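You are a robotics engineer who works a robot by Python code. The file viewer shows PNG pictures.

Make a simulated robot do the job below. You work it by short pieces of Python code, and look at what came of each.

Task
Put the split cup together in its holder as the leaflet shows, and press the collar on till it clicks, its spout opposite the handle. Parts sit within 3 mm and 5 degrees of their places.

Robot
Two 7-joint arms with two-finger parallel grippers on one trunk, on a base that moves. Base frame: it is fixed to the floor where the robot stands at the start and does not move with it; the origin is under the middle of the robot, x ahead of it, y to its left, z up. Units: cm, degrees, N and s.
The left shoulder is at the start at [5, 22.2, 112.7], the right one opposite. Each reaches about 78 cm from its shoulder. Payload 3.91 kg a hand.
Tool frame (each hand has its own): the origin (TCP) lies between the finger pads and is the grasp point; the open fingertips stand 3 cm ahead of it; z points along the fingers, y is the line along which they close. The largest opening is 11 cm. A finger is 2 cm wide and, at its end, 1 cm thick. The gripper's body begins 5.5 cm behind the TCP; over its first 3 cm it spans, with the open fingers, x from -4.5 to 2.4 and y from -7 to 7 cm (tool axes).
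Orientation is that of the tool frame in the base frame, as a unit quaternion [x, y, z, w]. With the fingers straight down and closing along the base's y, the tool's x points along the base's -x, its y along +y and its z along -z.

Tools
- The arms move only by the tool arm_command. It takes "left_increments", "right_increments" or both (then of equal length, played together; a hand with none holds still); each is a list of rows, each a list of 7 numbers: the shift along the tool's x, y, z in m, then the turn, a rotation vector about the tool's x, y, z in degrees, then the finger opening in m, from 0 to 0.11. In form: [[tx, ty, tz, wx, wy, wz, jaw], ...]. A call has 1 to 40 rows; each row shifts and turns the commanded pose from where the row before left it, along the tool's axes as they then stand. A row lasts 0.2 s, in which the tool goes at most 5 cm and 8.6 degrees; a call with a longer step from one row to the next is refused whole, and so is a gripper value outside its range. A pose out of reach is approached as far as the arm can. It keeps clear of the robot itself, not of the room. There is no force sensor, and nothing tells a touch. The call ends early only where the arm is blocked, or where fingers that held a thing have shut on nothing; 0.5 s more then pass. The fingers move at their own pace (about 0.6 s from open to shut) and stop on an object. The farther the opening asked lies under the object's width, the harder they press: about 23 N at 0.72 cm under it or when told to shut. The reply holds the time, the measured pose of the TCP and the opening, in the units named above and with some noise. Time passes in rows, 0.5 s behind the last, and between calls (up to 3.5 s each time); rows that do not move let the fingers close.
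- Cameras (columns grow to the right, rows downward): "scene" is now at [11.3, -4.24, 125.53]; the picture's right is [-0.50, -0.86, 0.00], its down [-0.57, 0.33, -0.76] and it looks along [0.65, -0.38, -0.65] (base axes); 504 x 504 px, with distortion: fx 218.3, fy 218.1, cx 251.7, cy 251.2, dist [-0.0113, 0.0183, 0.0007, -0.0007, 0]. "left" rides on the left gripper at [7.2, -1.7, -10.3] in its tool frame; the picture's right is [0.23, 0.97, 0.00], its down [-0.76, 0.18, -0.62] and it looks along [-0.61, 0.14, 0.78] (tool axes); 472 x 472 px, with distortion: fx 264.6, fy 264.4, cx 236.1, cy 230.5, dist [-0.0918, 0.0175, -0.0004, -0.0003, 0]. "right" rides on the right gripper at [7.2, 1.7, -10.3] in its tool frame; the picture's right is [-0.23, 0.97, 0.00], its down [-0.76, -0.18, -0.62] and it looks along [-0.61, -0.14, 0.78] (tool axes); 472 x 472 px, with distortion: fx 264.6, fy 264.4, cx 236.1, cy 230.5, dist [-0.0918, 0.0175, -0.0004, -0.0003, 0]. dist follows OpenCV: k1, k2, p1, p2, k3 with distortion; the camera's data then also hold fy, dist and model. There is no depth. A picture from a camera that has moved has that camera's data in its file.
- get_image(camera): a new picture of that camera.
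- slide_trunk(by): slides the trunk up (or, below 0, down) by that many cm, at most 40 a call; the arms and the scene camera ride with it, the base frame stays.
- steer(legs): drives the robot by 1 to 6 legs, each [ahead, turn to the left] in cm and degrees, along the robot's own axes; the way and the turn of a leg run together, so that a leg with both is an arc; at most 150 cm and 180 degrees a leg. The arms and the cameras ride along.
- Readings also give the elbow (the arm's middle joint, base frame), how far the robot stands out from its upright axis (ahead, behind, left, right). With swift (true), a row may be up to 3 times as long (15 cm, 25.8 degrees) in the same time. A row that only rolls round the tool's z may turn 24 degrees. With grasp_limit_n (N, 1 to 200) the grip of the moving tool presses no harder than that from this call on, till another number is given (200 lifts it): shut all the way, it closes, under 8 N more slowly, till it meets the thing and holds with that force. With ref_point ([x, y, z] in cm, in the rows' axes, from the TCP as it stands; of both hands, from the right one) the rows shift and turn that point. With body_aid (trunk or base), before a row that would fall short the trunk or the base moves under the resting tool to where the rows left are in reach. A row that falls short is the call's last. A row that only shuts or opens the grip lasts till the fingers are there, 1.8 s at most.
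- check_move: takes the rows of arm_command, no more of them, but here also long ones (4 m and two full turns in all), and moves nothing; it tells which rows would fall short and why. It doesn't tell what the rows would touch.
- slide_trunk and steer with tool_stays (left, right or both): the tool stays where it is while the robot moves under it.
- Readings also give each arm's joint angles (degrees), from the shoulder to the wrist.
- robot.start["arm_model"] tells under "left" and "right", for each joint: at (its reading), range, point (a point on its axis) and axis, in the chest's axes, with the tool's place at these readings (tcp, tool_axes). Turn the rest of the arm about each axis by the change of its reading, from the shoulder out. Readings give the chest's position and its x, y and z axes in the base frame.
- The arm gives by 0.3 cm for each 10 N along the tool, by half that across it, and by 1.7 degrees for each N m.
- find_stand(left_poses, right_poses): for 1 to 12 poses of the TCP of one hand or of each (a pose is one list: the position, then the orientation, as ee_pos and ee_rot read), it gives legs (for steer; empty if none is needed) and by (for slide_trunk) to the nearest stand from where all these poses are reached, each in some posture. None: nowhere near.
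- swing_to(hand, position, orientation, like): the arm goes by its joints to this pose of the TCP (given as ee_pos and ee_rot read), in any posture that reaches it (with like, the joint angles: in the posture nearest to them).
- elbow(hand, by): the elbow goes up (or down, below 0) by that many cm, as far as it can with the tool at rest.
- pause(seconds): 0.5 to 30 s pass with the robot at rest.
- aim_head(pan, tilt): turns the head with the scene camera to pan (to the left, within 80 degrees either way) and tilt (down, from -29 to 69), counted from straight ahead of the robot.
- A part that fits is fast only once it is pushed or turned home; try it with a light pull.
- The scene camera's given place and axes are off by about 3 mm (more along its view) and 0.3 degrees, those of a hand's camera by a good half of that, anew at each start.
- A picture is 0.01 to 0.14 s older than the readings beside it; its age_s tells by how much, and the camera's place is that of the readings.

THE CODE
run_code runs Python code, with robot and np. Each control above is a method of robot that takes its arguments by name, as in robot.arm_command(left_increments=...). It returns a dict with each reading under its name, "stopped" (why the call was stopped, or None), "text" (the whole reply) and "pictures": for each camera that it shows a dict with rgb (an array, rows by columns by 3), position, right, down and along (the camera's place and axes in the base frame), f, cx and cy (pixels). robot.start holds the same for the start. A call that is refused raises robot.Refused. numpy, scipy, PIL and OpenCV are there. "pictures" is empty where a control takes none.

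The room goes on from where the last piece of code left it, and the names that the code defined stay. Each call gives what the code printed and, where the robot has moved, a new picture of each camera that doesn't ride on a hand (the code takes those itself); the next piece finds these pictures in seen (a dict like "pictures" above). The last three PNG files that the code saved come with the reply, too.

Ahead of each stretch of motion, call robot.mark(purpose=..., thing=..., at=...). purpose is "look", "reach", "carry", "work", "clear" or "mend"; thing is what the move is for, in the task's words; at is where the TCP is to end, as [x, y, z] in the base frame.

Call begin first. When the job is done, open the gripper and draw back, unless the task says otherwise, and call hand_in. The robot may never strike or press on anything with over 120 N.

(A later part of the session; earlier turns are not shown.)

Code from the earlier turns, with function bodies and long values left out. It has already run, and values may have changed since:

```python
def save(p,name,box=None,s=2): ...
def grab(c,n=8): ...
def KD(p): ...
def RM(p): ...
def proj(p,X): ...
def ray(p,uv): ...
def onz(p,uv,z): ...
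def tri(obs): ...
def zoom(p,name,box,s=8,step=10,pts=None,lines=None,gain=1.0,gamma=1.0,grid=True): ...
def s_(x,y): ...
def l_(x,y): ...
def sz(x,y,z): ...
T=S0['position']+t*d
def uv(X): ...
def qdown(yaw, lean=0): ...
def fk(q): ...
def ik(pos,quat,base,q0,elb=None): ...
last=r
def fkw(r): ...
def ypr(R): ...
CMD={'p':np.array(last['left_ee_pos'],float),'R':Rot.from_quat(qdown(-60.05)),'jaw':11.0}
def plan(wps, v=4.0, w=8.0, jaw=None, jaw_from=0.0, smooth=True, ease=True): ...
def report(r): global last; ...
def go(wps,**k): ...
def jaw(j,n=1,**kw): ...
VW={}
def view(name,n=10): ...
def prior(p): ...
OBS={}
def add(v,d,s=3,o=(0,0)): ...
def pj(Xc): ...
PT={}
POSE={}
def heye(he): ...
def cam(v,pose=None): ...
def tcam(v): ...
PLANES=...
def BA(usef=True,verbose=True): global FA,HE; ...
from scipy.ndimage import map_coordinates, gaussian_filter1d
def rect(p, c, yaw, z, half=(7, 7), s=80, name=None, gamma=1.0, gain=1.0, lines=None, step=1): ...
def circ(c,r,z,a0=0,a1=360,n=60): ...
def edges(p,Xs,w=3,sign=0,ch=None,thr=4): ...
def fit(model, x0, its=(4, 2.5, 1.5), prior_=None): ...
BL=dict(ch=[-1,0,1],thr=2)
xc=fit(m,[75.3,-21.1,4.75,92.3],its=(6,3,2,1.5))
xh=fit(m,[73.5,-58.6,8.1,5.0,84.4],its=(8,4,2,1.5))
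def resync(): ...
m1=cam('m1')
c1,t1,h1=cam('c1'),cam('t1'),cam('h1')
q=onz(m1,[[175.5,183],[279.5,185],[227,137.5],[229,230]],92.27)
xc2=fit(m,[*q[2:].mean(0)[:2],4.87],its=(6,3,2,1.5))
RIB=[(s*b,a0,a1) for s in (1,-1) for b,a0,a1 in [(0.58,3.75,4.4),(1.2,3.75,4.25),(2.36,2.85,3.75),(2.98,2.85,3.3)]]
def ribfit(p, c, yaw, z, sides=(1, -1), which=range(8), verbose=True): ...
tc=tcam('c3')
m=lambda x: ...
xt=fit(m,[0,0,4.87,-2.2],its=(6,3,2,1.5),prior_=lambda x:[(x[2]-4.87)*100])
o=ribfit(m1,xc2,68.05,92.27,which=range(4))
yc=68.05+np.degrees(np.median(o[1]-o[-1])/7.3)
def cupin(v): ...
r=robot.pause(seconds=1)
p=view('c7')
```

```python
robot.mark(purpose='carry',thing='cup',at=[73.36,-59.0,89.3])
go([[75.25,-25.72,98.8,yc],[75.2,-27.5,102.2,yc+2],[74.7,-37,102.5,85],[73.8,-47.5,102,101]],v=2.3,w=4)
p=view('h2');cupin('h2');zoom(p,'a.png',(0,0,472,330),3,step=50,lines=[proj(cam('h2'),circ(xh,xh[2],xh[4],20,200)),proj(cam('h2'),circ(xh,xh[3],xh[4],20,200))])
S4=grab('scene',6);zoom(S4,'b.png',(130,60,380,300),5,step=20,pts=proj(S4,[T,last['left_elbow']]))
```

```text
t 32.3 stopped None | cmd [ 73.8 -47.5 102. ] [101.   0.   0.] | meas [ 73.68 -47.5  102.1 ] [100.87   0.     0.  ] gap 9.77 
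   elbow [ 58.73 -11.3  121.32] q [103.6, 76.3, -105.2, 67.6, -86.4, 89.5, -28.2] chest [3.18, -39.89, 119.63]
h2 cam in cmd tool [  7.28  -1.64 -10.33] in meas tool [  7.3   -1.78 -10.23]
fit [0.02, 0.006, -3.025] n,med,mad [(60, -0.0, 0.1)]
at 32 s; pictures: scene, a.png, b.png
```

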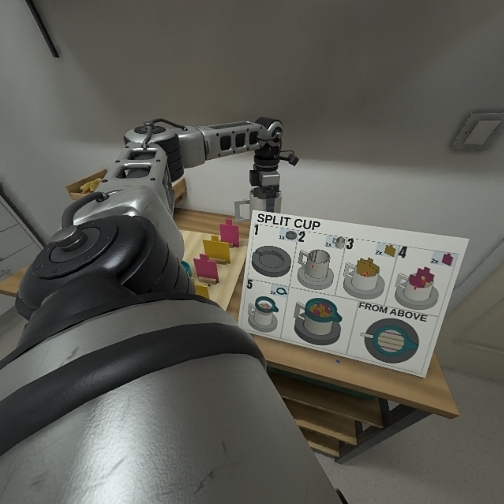

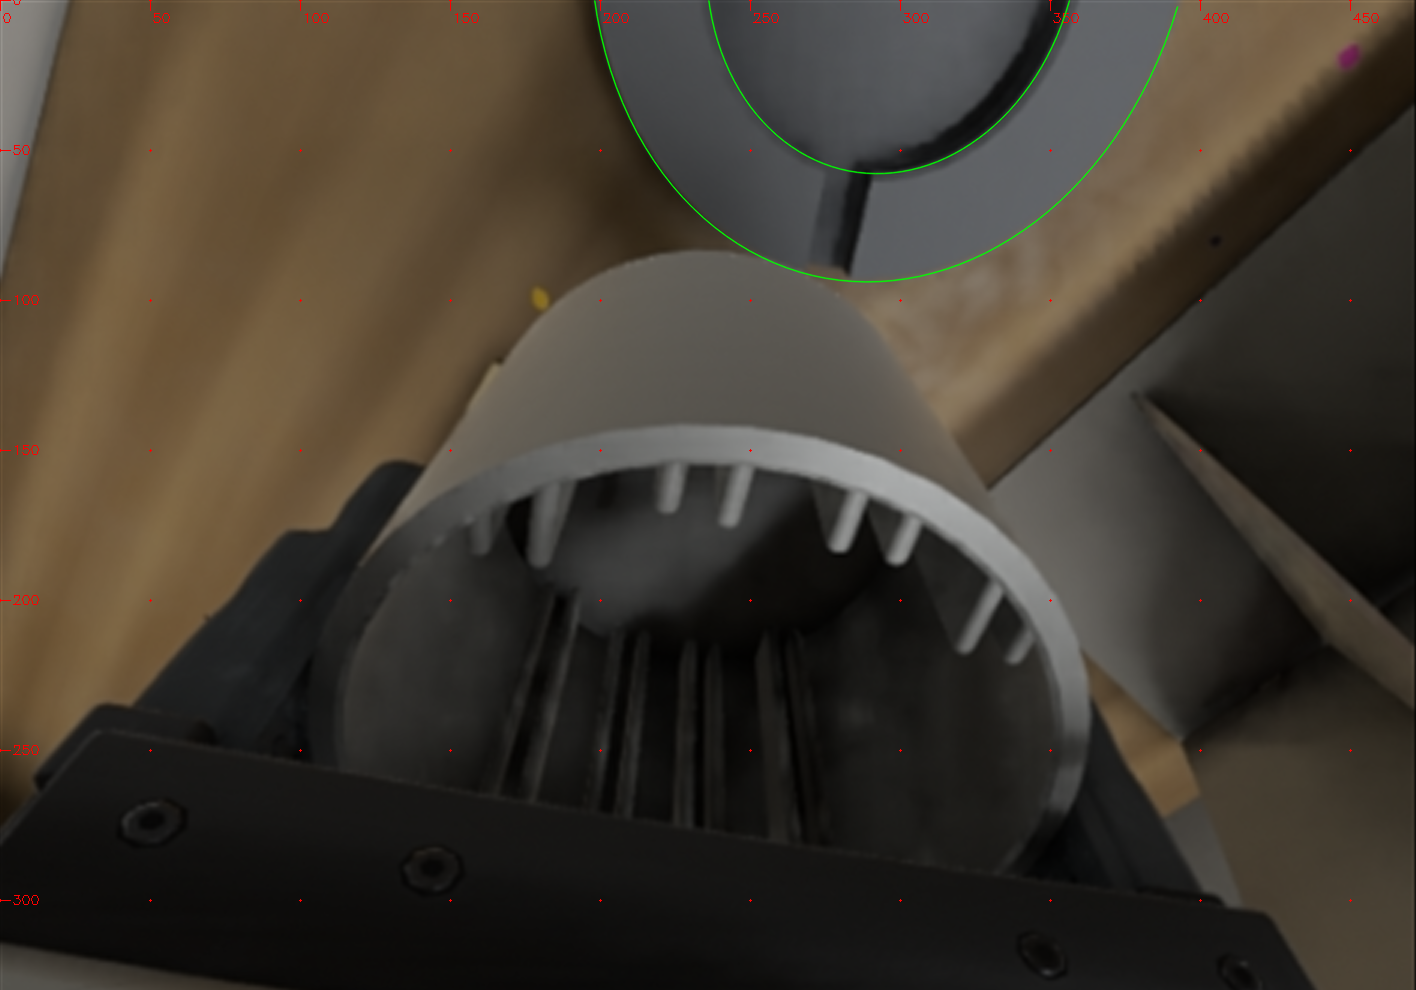

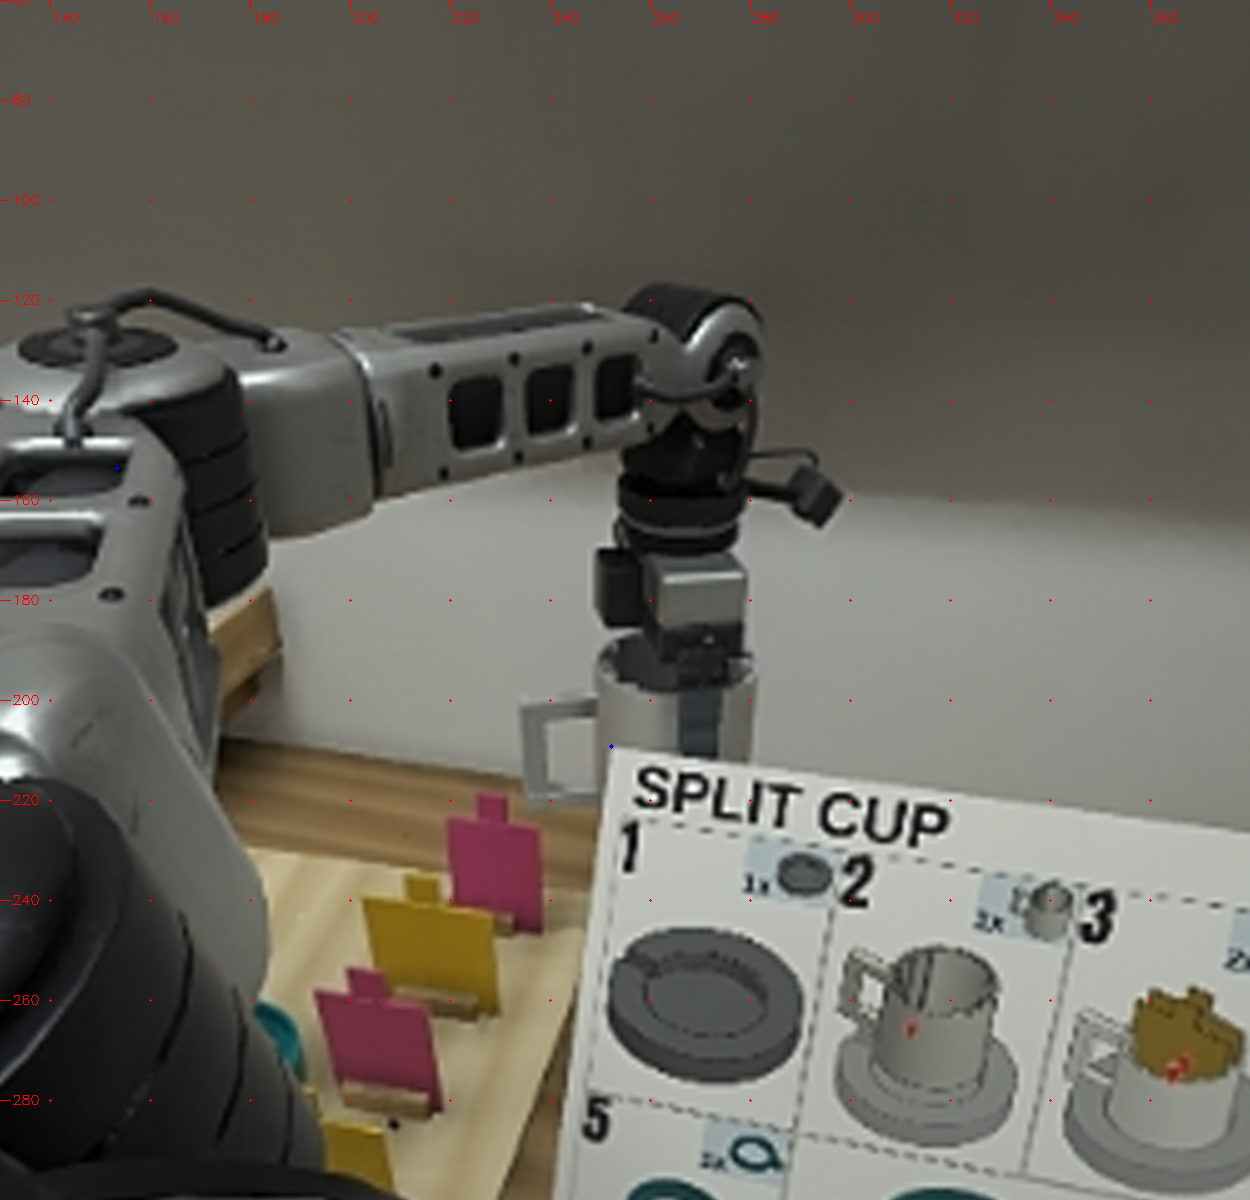

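```python
def blob(v,uv0,r=5):
    a=VW[v]['f32'];x,y=np.round(uv0).astype(int);w=a[y-r:y+r+1,x-r:x+r+1];Y,Xx=np.mgrid[-r:r+1,-r:r+1]
    ring=np.maximum(abs(Xx),abs(Y))>=r-0;A=np.c_[np.ones(ring.sum()),Xx[ring],Y[ring]]
    co=np.linalg.lstsq(A,w[ring],rcond=None)[0];d=np.linalg.norm(w-(co[0]+Xx[...,None]*co[1]+Y[...,None]*co[2]),axis=2)
    d=np.clip(d-0.4*d.max(),0,None);return np.array([x+(d*Xx).sum()/d.sum(),y+(d*Y).sum()/d.sum()])
def addb(v,d,s=3,r=6):
    for k,q in d.items(): OBS.setdefault(k,{})[v]=blob(v,np.array(q)/s,r)
addb('h2',dict(spY=(540,298),spK4=(1215,240)));add('h2',dict(spM=(1349,57)));addb('h1',dict(spK4=(970,156)),r=4)
BA(True,False)
h1,h2,l1=cam('h1'),cam('h2'),cam('L1');print(POSE['h2'][0],ypr(POSE['h2'][1]))
def seg(c,yaw,a0,b0,a1,b1,z0,z1=None,n=12):
    a=np.array([np.cos(np.radians(yaw)),np.sin(np.radians(yaw))]);b=np.array([-a[1],a[0]]);t=np.linspace(0,1,n)[:,None]
    return np.c_[np.array(c[:2])+(a0+(a1-a0)*t)*a+(b0+(b1-b0)*t)*b,z0+((z0 if z1 is None else z1)-z0)*t]
m=lambda x:[(h1,circ(x,x[2],x[4],-40,200),BL),(h1,circ(x,x[3],x[4],-40,200),dict(sign=-1,thr=2)),(l1,circ(x,x[2],x[4],50,120,10),dict(thr=2)),
 (h2,circ(x,x[2],x[4],30,200),BL),(h2,circ(x,x[3],x[4],20,200),dict(sign=-1,thr=2))]+[(p,seg(x,x[5],5.3,s*x[6],7.3,s*x[6],x[4]),dict(sign=s,thr=1.5)) for p in (h1,h2) for s in (1,-1)]
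xh=fit(m,[73.36,-59.02,7.95,4.93,85.05,105.75,0.69],its=(2,1.5,1.5))
rect(h2,xh,xh[5],xh[4],half=(9,7),s=80,name='a.png',gain=2,lines=[circ([0,0],xh[3],0),circ([0,0],xh[2],0),[[5,xh[6]],[8,xh[6]]],[[5,-xh[6]],[8,-xh[6]]]]);
tc=tcam('h2');xt=cupin('h2');o=ribfit(tc,xt,0,xt[2],sides=(1,))
xb=fit(lambda x:[(tc,circ(x,4.87,xt[2]+9.47,-55,30),dict(thr=2))],[0,0],its=(3,2))
zoom(tc,'b.png',(130,70,340,300),6,step=20,gamma=0.6,lines=[proj(tc,seg(xt,0,-a0+0.03,b,-a0+0.03,b,xt[2],xt[2]+9)) for b,a0,a1 in RIB])
```

```text
HE [ 0.05  0.12  0.24 -0.05  0.05  0.  ] sd [0.03 0.03 0.14 0.07 0.1  0.07] finger [0.94 2.88] cost 20.7
[ 73.75 -47.54 102.06] [100.88  -0.07  -0.05]
fit [73.37, -59.034, 7.983, 4.939, 84.89, 105.672, 0.702] n,med,mad [(54, -0.0, 0.1), (56, 0.0, 0.11), (7, -0.69, 0.69), (56, -0.01, 0.18), (48, -0.09, 0.21), (12, -0.0, 0.1), (12, 0.1, 0.1), (12, 0.01, 0.05), (12, -0.1, 0.1)]
fit [0.02, 0.006, -3.025] n,med,mad [(60, 0.0, 0.1)]
side 1 [-0.025, -0.032, -0.042, -0.057, 0.003, 0.015, 0.015, 0.055] median -0.011
fit [0.019, 0.018] n,med,mad [(60, 0.01, 0.11)]
at 32 s; pictures: a.png, b.png
```

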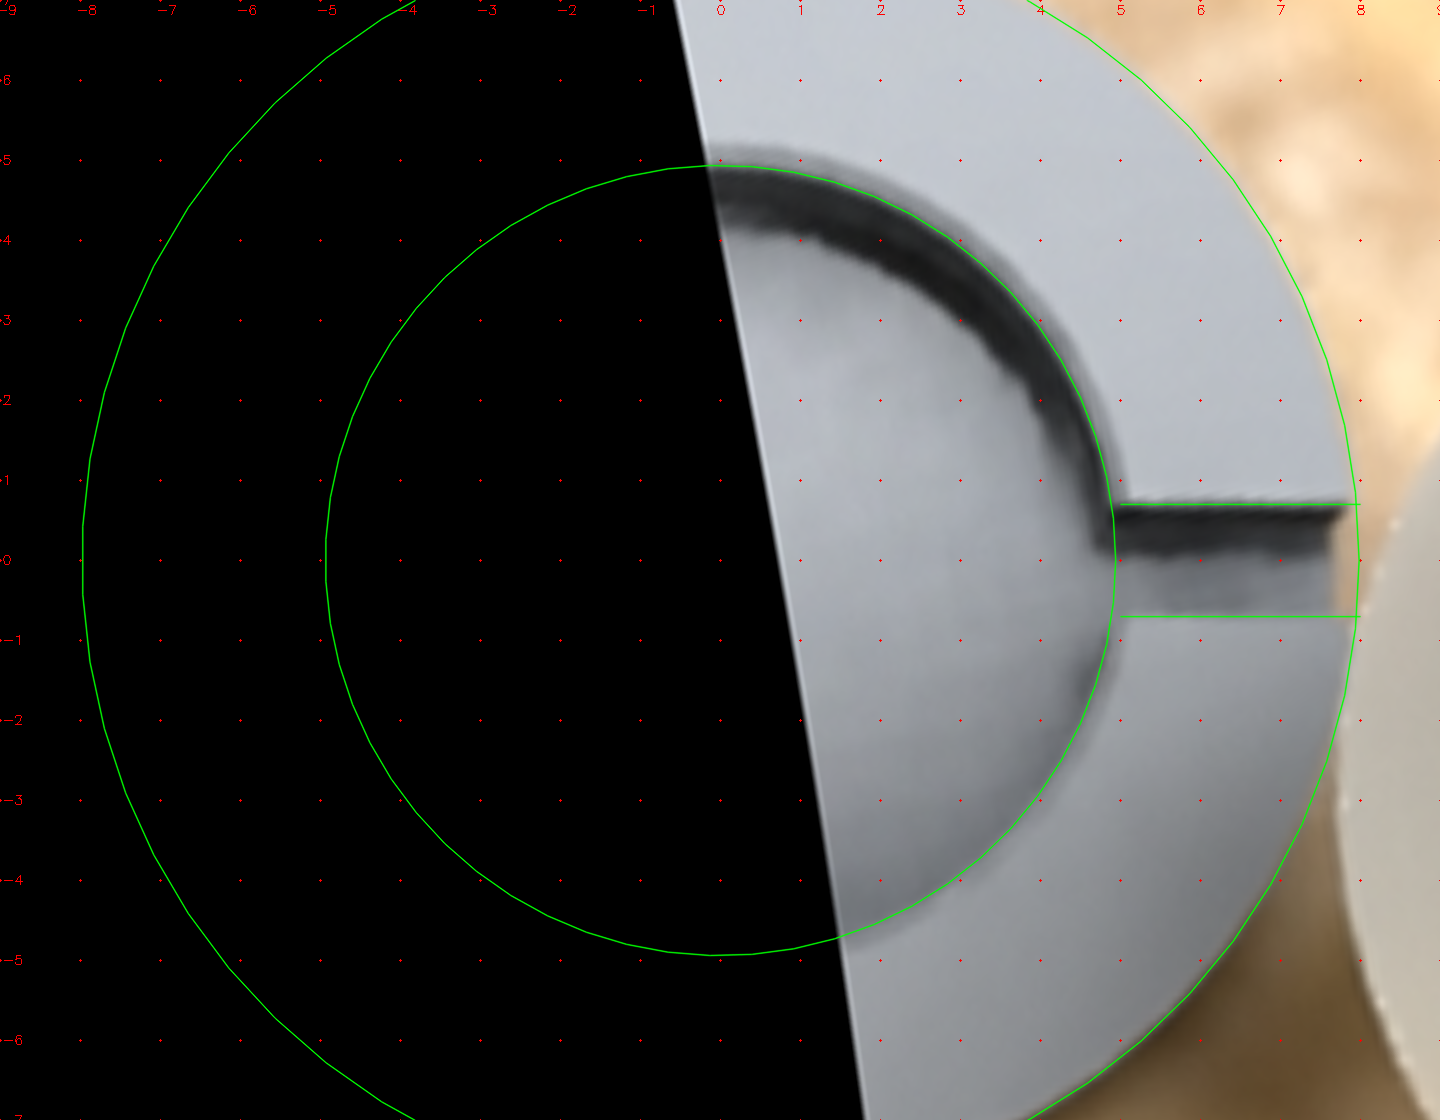

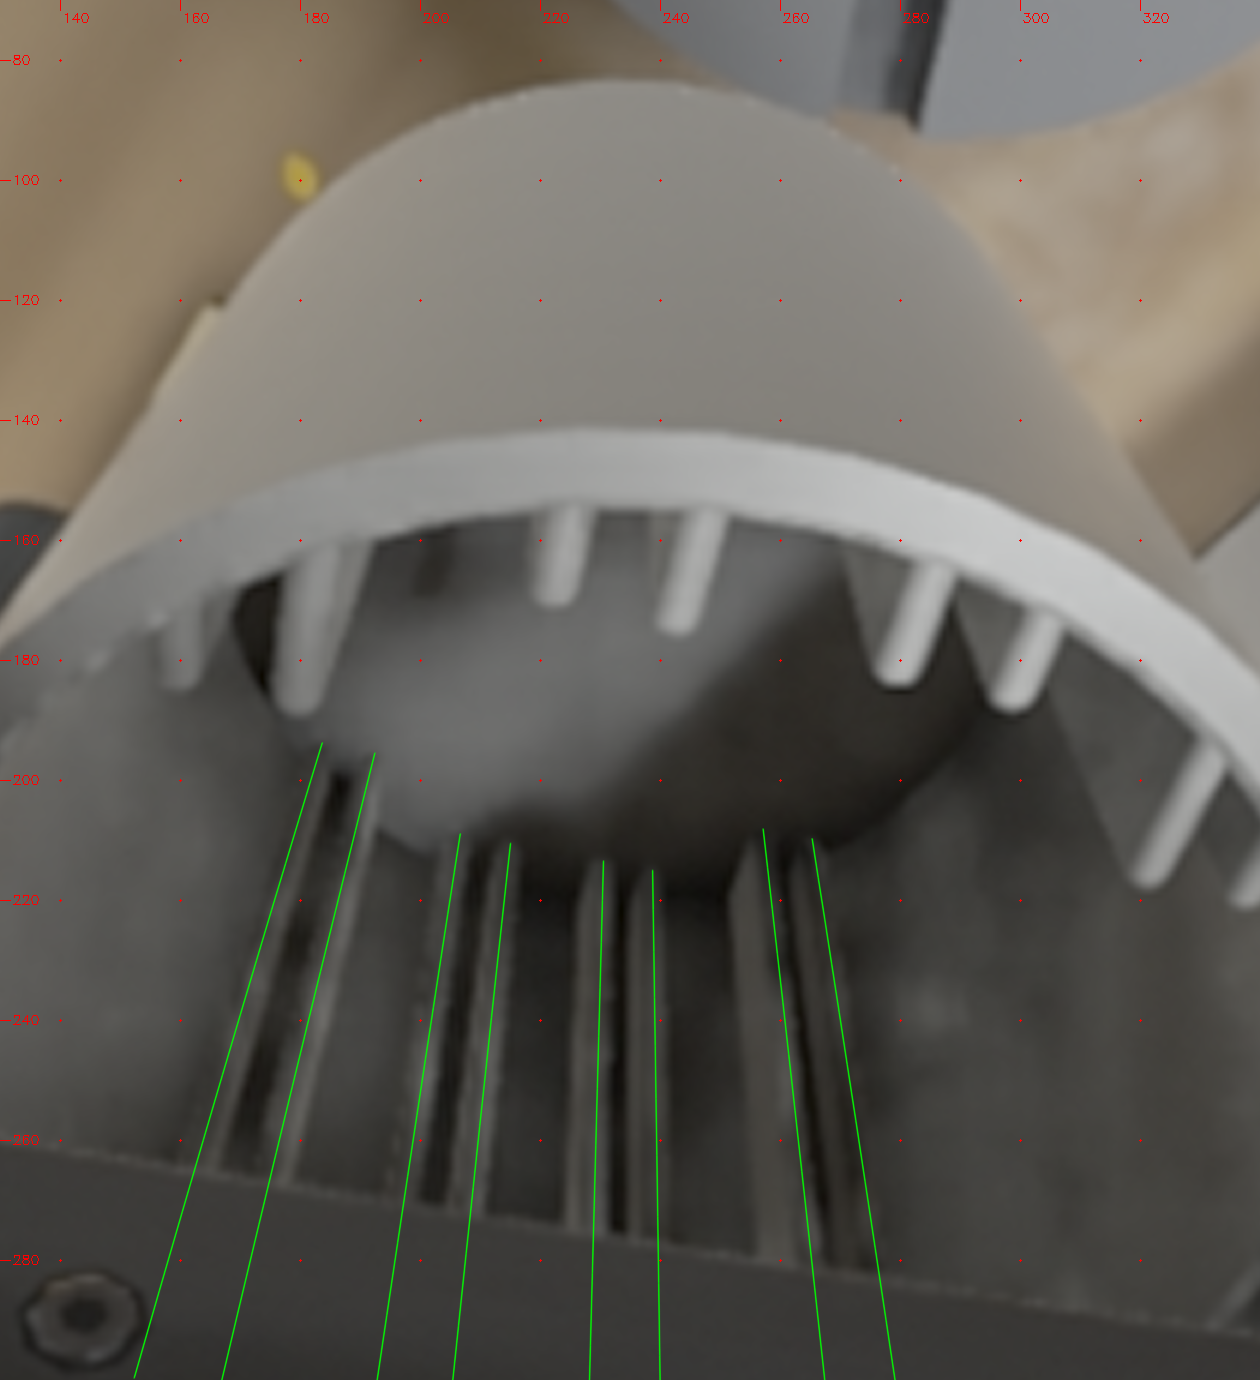

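```python
base=(3.14,-39.86,119.64,-60.07)
LT=np.linspace(T,[46.37,-83.52,108.3],60)
def clear(pts):
    out=[]
    for a,b in [(pts[1],pts[3]),(pts[3],pts[4]),(pts[4],pts[5])]:
        S=np.linspace(a,b,30);out.append(np.linalg.norm(S[:,None]-LT[None],axis=2).min())
    return np.array(out)
for e in (114,116,118,120,122):
    q,err,pts=ik([73.37,-59.03,89.4],qdown(105.7),base,np.array(last['left_joint angles']),elb=e);print(e,q.round(),round(err,3),uv(pts[3])[0],clear(pts))
```

```text
114 [ 73.  52. -82.  42. -93.  79. -24.] 0.0 [ 61.93 -23.28 114.1 ] [8.46 4.73 5.31]
116 [  81.   52. -100.   42.  -81.   74.  -25.] 0.0 [ 62.25 -23.63 116.02] [9.59 6.33 6.72]
118 [  88.   50. -119.   42.  -67.   69.  -26.] 0.0 [ 62.46 -24.45 117.92] [10.87  7.93  8.14]
120 [  94.   47. -138.   42.  -52.   64.  -29.] 0.0 [ 62.52 -25.88 119.77] [12.32  9.46  9.51]
122 [  97.   44. -147.   42.  -44.   62.  -31.] 0.002 [ 62.48 -26.75 120.54] [13.01 10.07 10.02]
at 32 s; pictures: none, as the robot has not moved
```

```python
r=robot.elbow(hand='left',by=5);report(r)
def armclear():
    A=np.array(last['chest axes']).T;return clear(fk(last['left_joint angles'])[2]@A.T+last['chest position'])
CMD['p']=CMD['p']+[-0.03,-0.05,0.03]
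go([[73.37,-57.5,97.5,105.2],[73.37,-59.02,92.6,105.67]],v=2.3,w=4)
print(armclear())
p=view('h3');cupin('h3');h3=cam('h3')
zoom(p,'a.png',(0,0,472,330),3,step=50,lines=[proj(h3,circ(xh,xh[2],xh[4],150,400)),proj(h3,circ(xh,xh[3],xh[4],150,400))])
```

```text
t 33.5 stopped None | cmd [ 73.8 -47.5 102. ] [101.   0.   0.] | meas [ 73.66 -47.47 102.13] [100.87  -0.07  -0.09] gap 9.77 
   elbow [ 58.91 -11.83 124.61] q [126.9, 72.4, -139.0, 67.6, -75.2, 81.9, -29.5] chest [3.03, -39.95, 119.78]
t 35.7 stopped None | cmd [ 73.37 -59.02  92.6 ] [105.67   0.     0.  ] | meas [ 73.35 -58.89  92.47] [105.69  -0.09   0.07] gap 9.77 
   elbow [ 62.11 -23.71 119.73] q [93.5, 51.6, -120.8, 45.4, -68.0, 72.0, -24.6] chest [3.02, -39.84, 119.6]
[12.77 10.04 10.15]
h3 cam in cmd tool [  7.29  -1.67 -10.16] in meas tool [  7.41  -1.64 -10.3 ]
fit [0.021, 0.008, -3.027] n,med,mad [(57, -0.0, 0.1)]
at 36 s; pictures: scene, a.png
```

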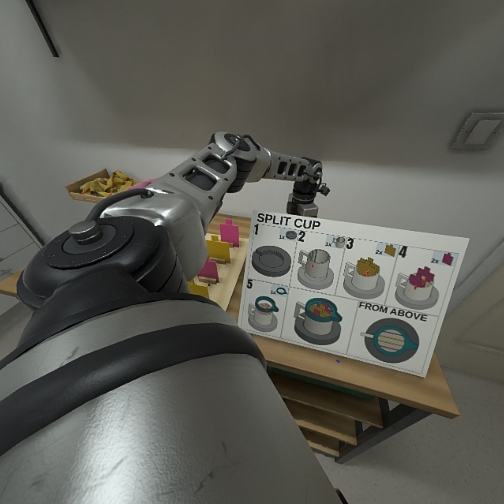

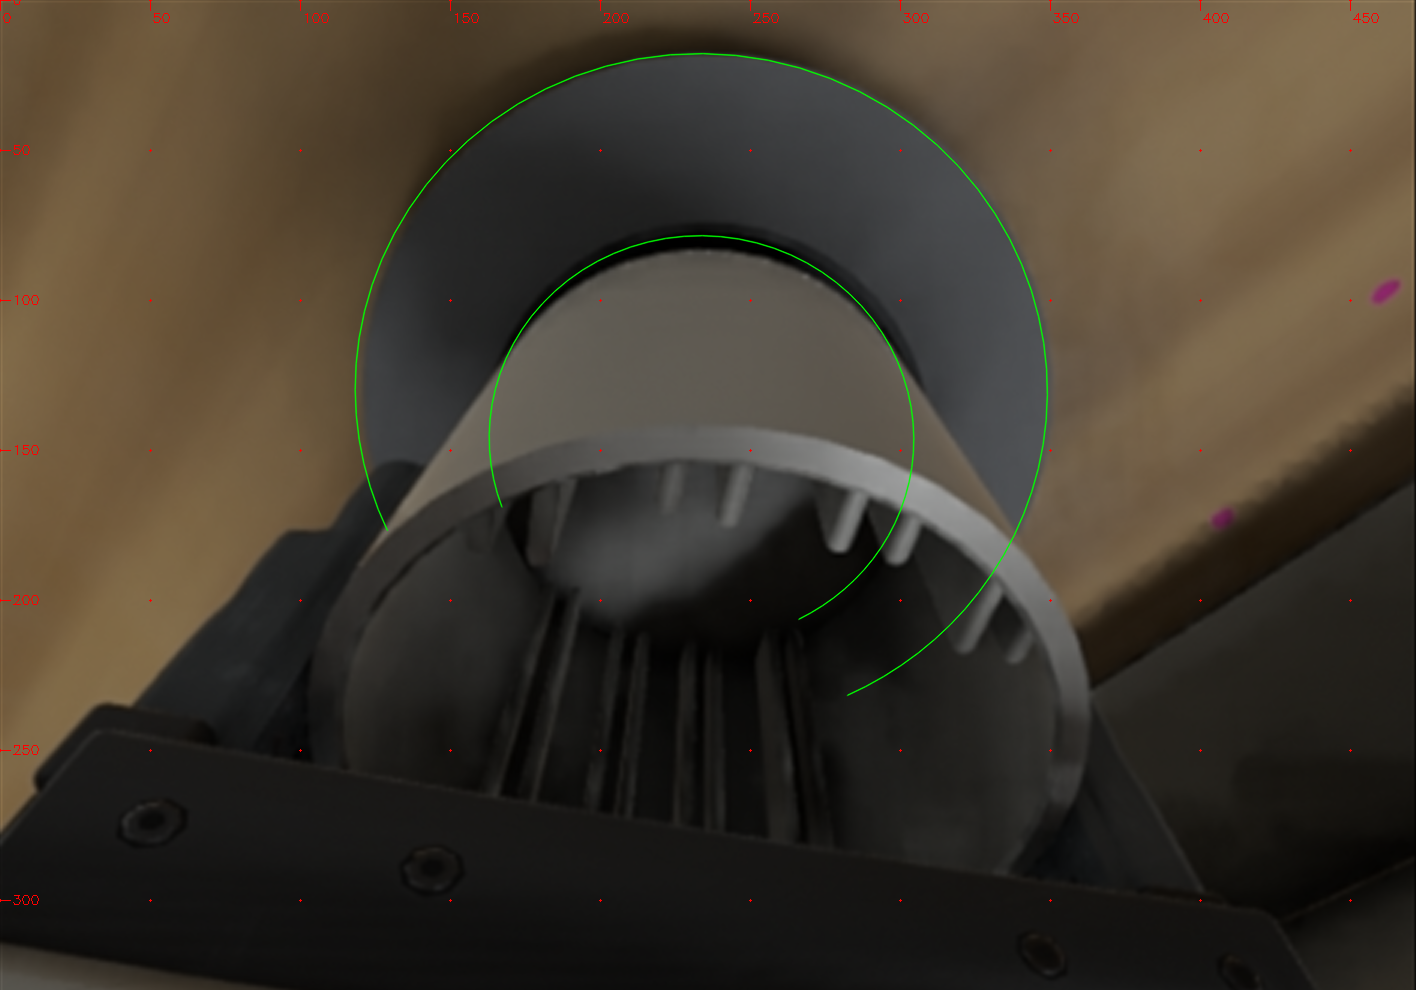

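```python
tc=tcam('h3')
xo=fit(lambda x:[(tc,circ(x,7.97,x[2],-85,85),BL)],[0,0,7.55],its=(4,2,1.5))
print(prior(VW['h3'])[0],ypr(prior(VW['h3'])[1]))
# floor height from the foot of the recess wall in h2
xf=fit(lambda x:[(h2,circ(xh,4.97,x[0],125,195),dict(sign=1,thr=2))],[83.0],its=(3,2))
xf=fit(lambda x:[(h2,seg(xh,xh[5],5.3,xh[6],7.3,xh[6],x[0]),dict(sign=1,thr=2))],[83.0],its=(3,2))
```

```text
fit [0.07, 0.095, 7.677] n,med,mad [(60, -0.0, 0.1)]
[ 73.34 -59.02  92.52] [105.64  -0.04   0.  ]
fit [81.987] n,med,mad [(32, -0.49, 0.91)]
fit [83.0] n,med,mad []
at 36 s; pictures: none, as the robot has not moved
```

```python
def tgt(dx,dy,z,dyaw=0):
    q=CMD['p']+CMD['R'].apply([dx,dy,0]);return [q[0],q[1],z,ypr(CMD['R'])[0]+dyaw]
a=tgt(0.05,0.075,91.8);b=list(a);b[2]=89.25
go([a,b],v=0.8);print(armclear())
p=view('h4');cupin('h4');tc=tcam('h4')
xo=fit(lambda x:[(tc,circ(x,7.97,x[2],-70,70),BL)],[0,0,4.4],its=(6,3,2,1.5))
zoom(p,'a.png',(0,0,472,330),3,step=50,gamma=0.7)
```

```text
t 37.2 stopped None | cmd [ 73.31 -59.09  89.25] [105.67   0.     0.  ] | meas [ 73.33 -59.16  89.54] [105.53  -0.07  -0.09] gap 9.77 
   elbow [ 62.49 -24.71 118.27] q [88.6, 49.8, -119.8, 42.1, -66.8, 69.2, -26.1] chest [2.97, -39.81, 119.62]
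[11.12  8.12  8.28]
h4 cam in cmd tool [  7.27  -1.74 -10.58] in meas tool [  7.18  -1.78 -10.3 ]
fit [0.02, 0.008, -3.024] n,med,mad [(55, -0.0, 0.1)]
fit [0.062, 0.015, 4.707] n,med,mad [(60, 0.0, 0.1)]
at 37 s; pictures: scene, a.png
```

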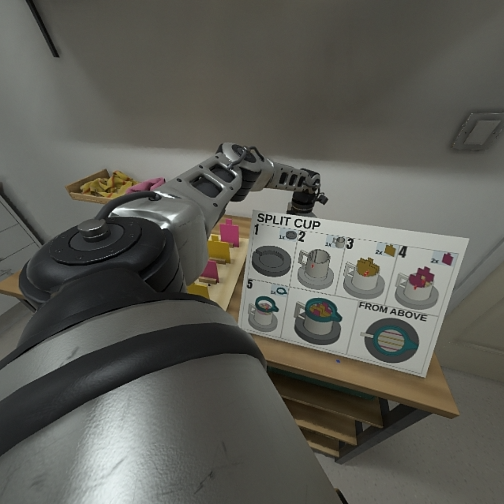

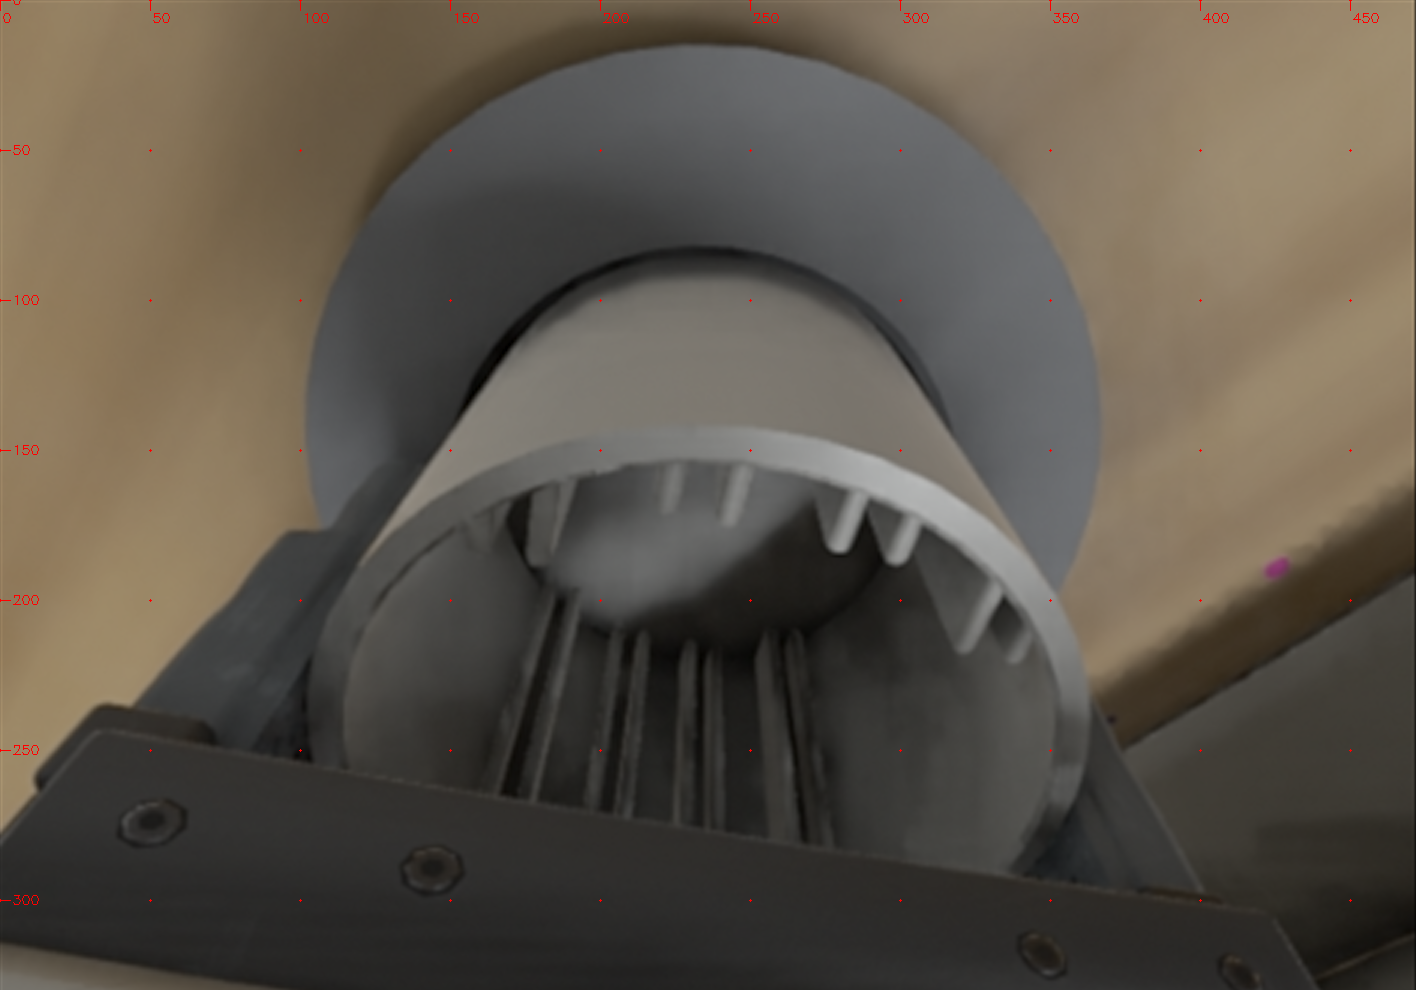

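```python
robot.mark(purpose='clear',thing='cup',at=[73.31,-59.09,99.5])
jaw(11)
SEAT=CMD['p'].copy()
go([tgt(0,0,99.5)],v=3.5)
p=view('k1');k1=cam('k1')
xk=fit(lambda x:[(k1,circ(x,4.87,x[2]),dict(sign=1,thr=2))],[73.35,-59.05,92.6],its=(5,3,2,1.5))
xo=fit(lambda x:[(k1,circ(x,7.97,x[2],190,380),BL)],[73.35,-59.05,84.9],its=(5,3,2,1.5))
o=ribfit(k1,xk,105.6,xk[2]-0.05);print(105.6+np.degrees(np.median(o[1]-o[-1])/7.3))
zoom(p,'a.png',(0,0,472,330),3,step=50,lines=[proj(k1,circ(xk,4.87,xk[2]))]);rect(k1,xk,105.6,xk[2],half=(9,6),s=85,name='b.png');
```

```text
t 37.9 stopped None | cmd [ 73.31 -59.09  89.25] [105.67   0.     0.  ] | meas [ 73.28 -59.19  89.18] [105.53  -0.07  -0.09] gap 11.0 
   elbow [ 62.37 -24.53 117.97] q [88.2, 49.7, -119.7, 41.9, -66.7, 68.9, -26.2] chest [2.98, -39.82, 119.6]
t 39.2 stopped None | cmd [ 73.31 -59.09  99.5 ] [105.67   0.     0.  ] | meas [ 73.35 -58.98  99.65] [105.53  -0.07  -0.09] gap 11.0 
   elbow [ 62.1  -22.27 122.42] q [102.5, 53.9, -119.4, 49.0, -71.8, 80.6, -22.6] chest [3.0, -39.82, 119.6]
k1 cam in cmd tool [  7.18  -1.79 -10.34] in meas tool [  7.26  -1.75 -10.2 ]
fit [73.311, -59.136, 92.686] n,med,mad [(57, 0.01, 0.09)]
fit [73.318, -59.159, 84.915] n,med,mad [(60, -0.01, 0.1)]
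side 1 [-0.02, -0.025, -0.017, -0.025, -0.017, -0.005, 0.003, 0.02] median -0.017
side -1 [0.09, 0.015, 0.018, -0.008, 0.208, -0.197, -0.01, 0.015] median 0.015
105.39397065586049
at 39 s; pictures: scene, a.png, b.png
```

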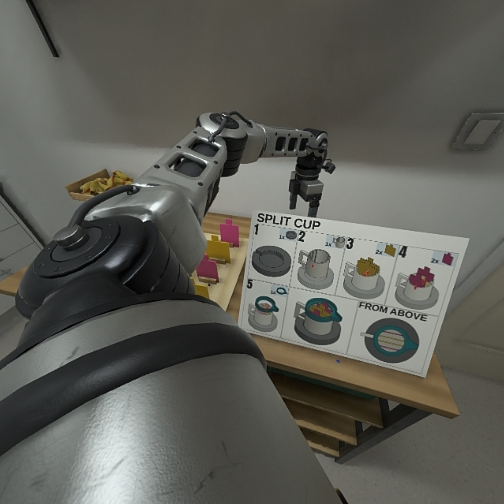

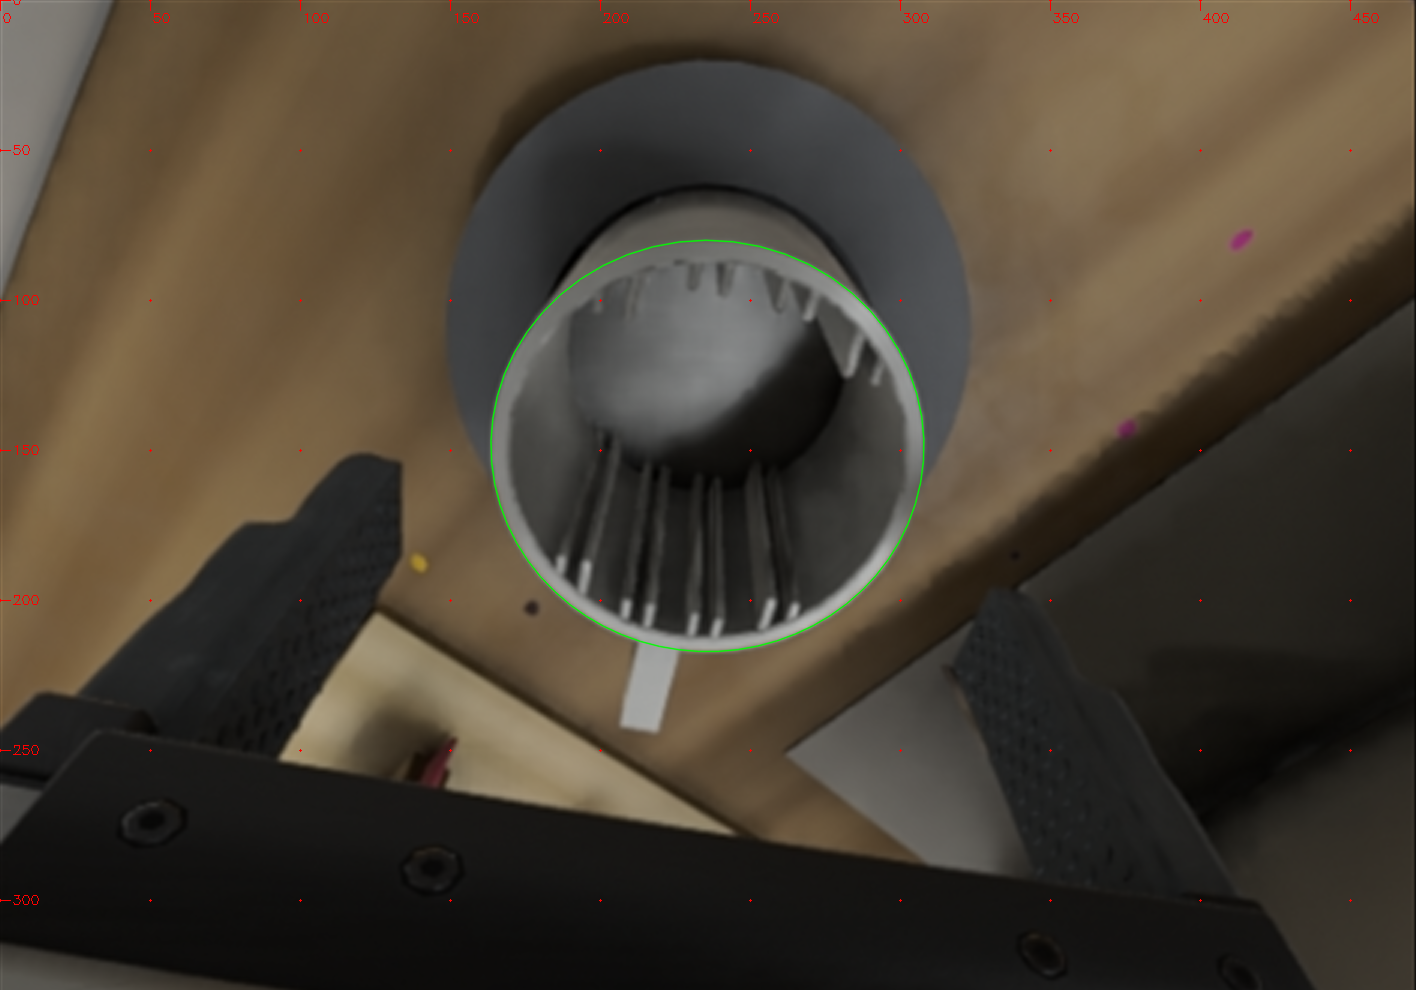

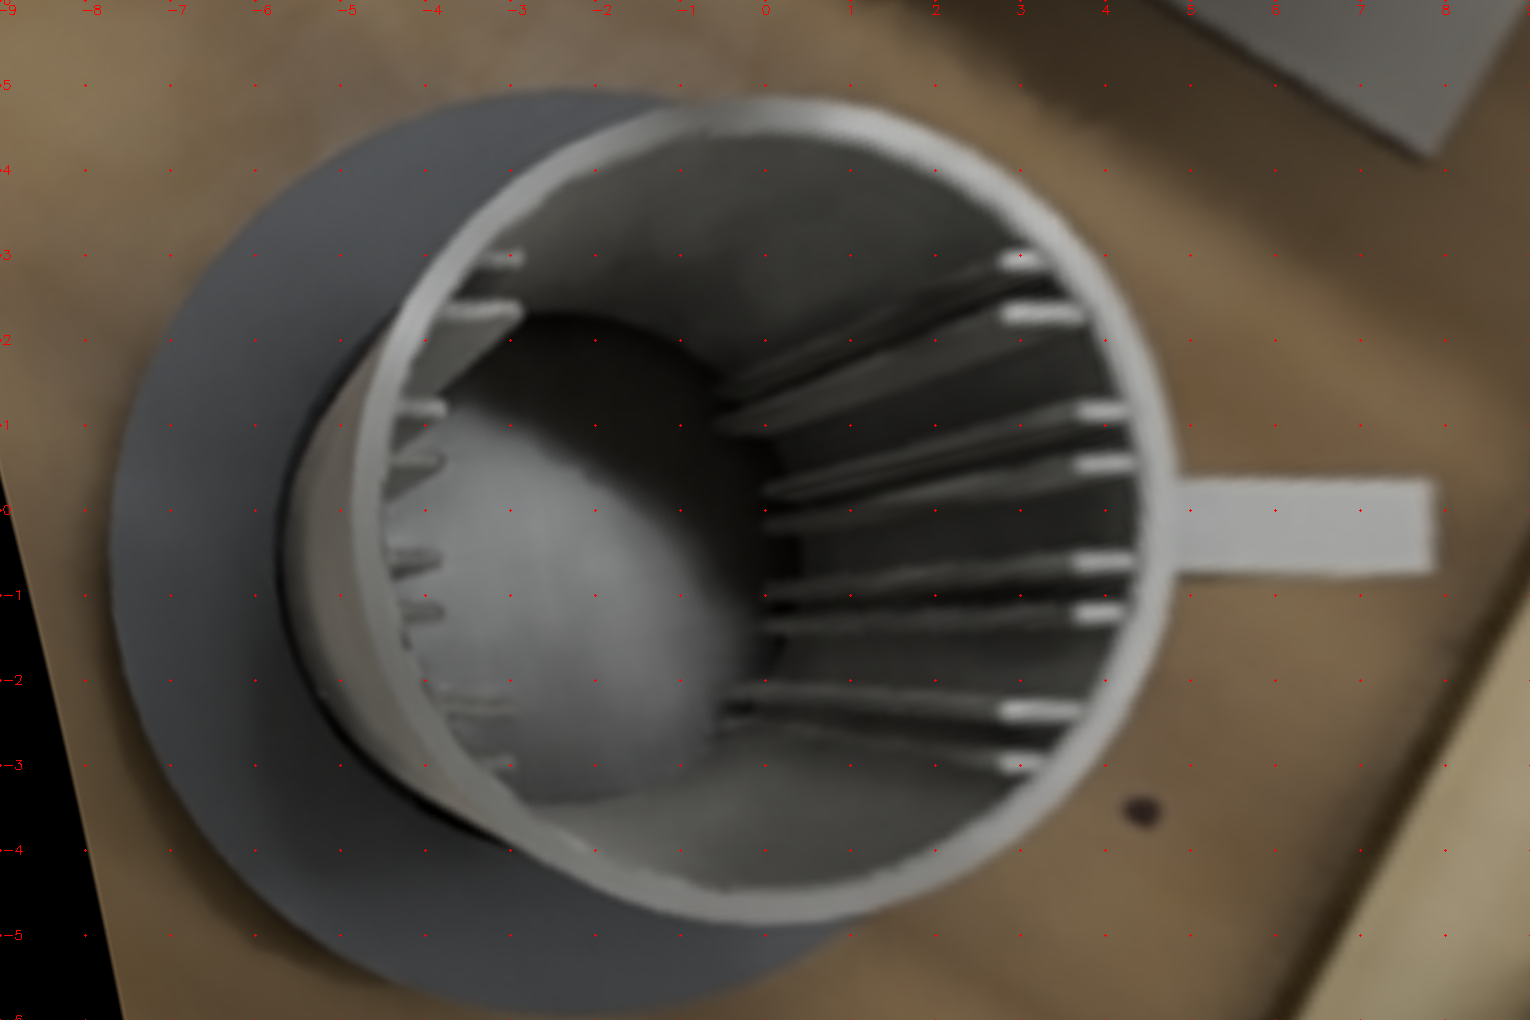

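```python
addb('k1',dict(spY=(419,562),spK=(531,608),spM2=(1241,239)),r=6);addb('k1',dict(spK4=(1014,554)),r=4);add('k1',dict(spM=(1127,429),trayBR=(377,611)))
add('m1',dict(Y2tabR=(1031,386),Y2tabL=(987,462),Y2topR=(1068,246),Y2botR=(962,200),P1tabR=(1286,507),P1tabL=(1236,570),P1topL=(1154,588),P1botR=(1152,325),Y1botR=(1335,394)))
add('t1',dict(Y2tabR=(883,509),Y2tabL=(861,566),Y2topR=(904,391),Y2botR=(857,322),P1tabR=(1126,573),P1tabL=(1094,620),P1botR=(1040,400),Y1botR=(1220,435)))
PLANES['table']+=['spM','spK4']
BA(True)
for k,v in PT.items():
    if k[0] in 'YP' or k in('spM','spK4'): print(k,v)
k1,m1,t1,c1,h1=[cam(v) for v in ('k1','m1','t1','c1','h1')]
xk=fit(lambda x:[(k1,circ(x,4.87,x[2]),dict(sign=1,thr=2))],[73.35,-59.05,92.6],its=(5,3,2,1.5))
fit(lambda x:[(k1,circ(xk,x[0],xk[2],20,190),dict(sign=-1,thr=2))],[4.47],its=(2,1.5))
o=ribfit(k1,xk,105.6,xk[2]-0.05)
PT['spM2']=onz(k1,OBS['spM2']['k1'],81.97)[0]
zoom(m1,'a.png',(270,50,440,210),8,step=10,gamma=0.7)
zoom(m1,'b.png',(190,0,270,130),10,step=10,gamma=0.7)
```

```text
HE [ 0.05  0.12  0.24 -0.01  0.06 -0.01] sd [0.03 0.03 0.14 0.07 0.09 0.07] finger [0.94 2.88] cost 28.5
L0 [ 0.02  0.03  0.01  0.04 -0.04  0.02] rms 0.12 max 0.3 
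L1 [-0.05 -0.03 -0.    0.01  0.05 -0.  ] rms 0.17 max 0.42 
c1 [ 0.04 -0.03 -0.02  0.01 -0.01 -0.03] rms 0.12 max 0.33 ('vs cmd', array([-0.01,  0.17, -0.17]), array([78.06,  0.01, -0.11]))
h1 [ 0.    0.02  0.02  0.02 -0.01 -0.01] rms 0.22 max 0.53 ('vs cmd', array([ 0.06,  0.21, -0.08]), array([78.16, -0.11, -0.02]))
h2 [ 0.02 -0.01  0.02 -0.01 -0.01 -0.02] rms 0.09 max 0.17 ('vs cmd', array([-0.05, -0.06,  0.07]), array([100.86,  -0.05,  -0.04]))
k1 [-0.    0.05  0.    0.04 -0.02  0.04] rms 0.13 max 0.28 ('vs cmd', array([0.03, 0.15, 0.12]), array([105.61,  -0.1 ,  -0.16]))
m1 [ 0.02  0.02 -0.04  0.    0.04  0.03] rms 0.19 max 0.6 ('vs cmd', array([ 0.02,  0.02, -0.04]), array([84.64, -0.11,  0.44]))
t1 [-0.06 -0.07  0.01 -0.06 -0.03 -0.03] rms 0.21 max 0.53 ('vs cmd', array([ 0.04,  0.23, -0.12]), array([78.03, -0.02, -0.16]))
[ 0.19 -0.06  0.08  0.09 -0.13  0.02  0.01  0.03]
Y1topR [ 49.07 -32.28  91.84]
Y1topL [ 50.85 -23.96  91.81]
Y1tabR [ 49.71 -29.11  94.01]
Y1tabL [ 50.12 -27.04  94.07]
P1topR [ 58.04 -33.41  91.78]
Y2topL [ 68.41 -27.95  91.63]
spK4 [ 58.87 -58.11  81.95]
spM [ 58.76 -64.16  81.95]
Y2tabR [ 67.26 -33.19  94.07]
Y2tabL [ 67.67 -31.05  93.98]
Y2topR [ 66.6  -36.26  91.81]
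Y2botR [ 66.72 -36.21  82.25]
P1tabR [ 58.38 -31.1   93.92]
P1tabL [ 58.76 -28.95  93.82]
P1botR [ 58.29 -33.41  82.81]
Y1botR [ 49.49 -32.34  83.07]
fit [73.315, -59.085, 92.692] n,med,mad [(57, -0.0, 0.1)]
fit [4.434] n,med,mad [(60, 0.01, 0.29)]
side 1 [-0.015, -0.022, -0.012, -0.02, -0.012, -0.003, 0.003, 0.025] median -0.012
side -1 [0.088, 0.01, 0.015, -0.012, 0.208, -0.202, -0.01, 0.013] median 0.011
at 39 s; pictures: a.png, b.png
```

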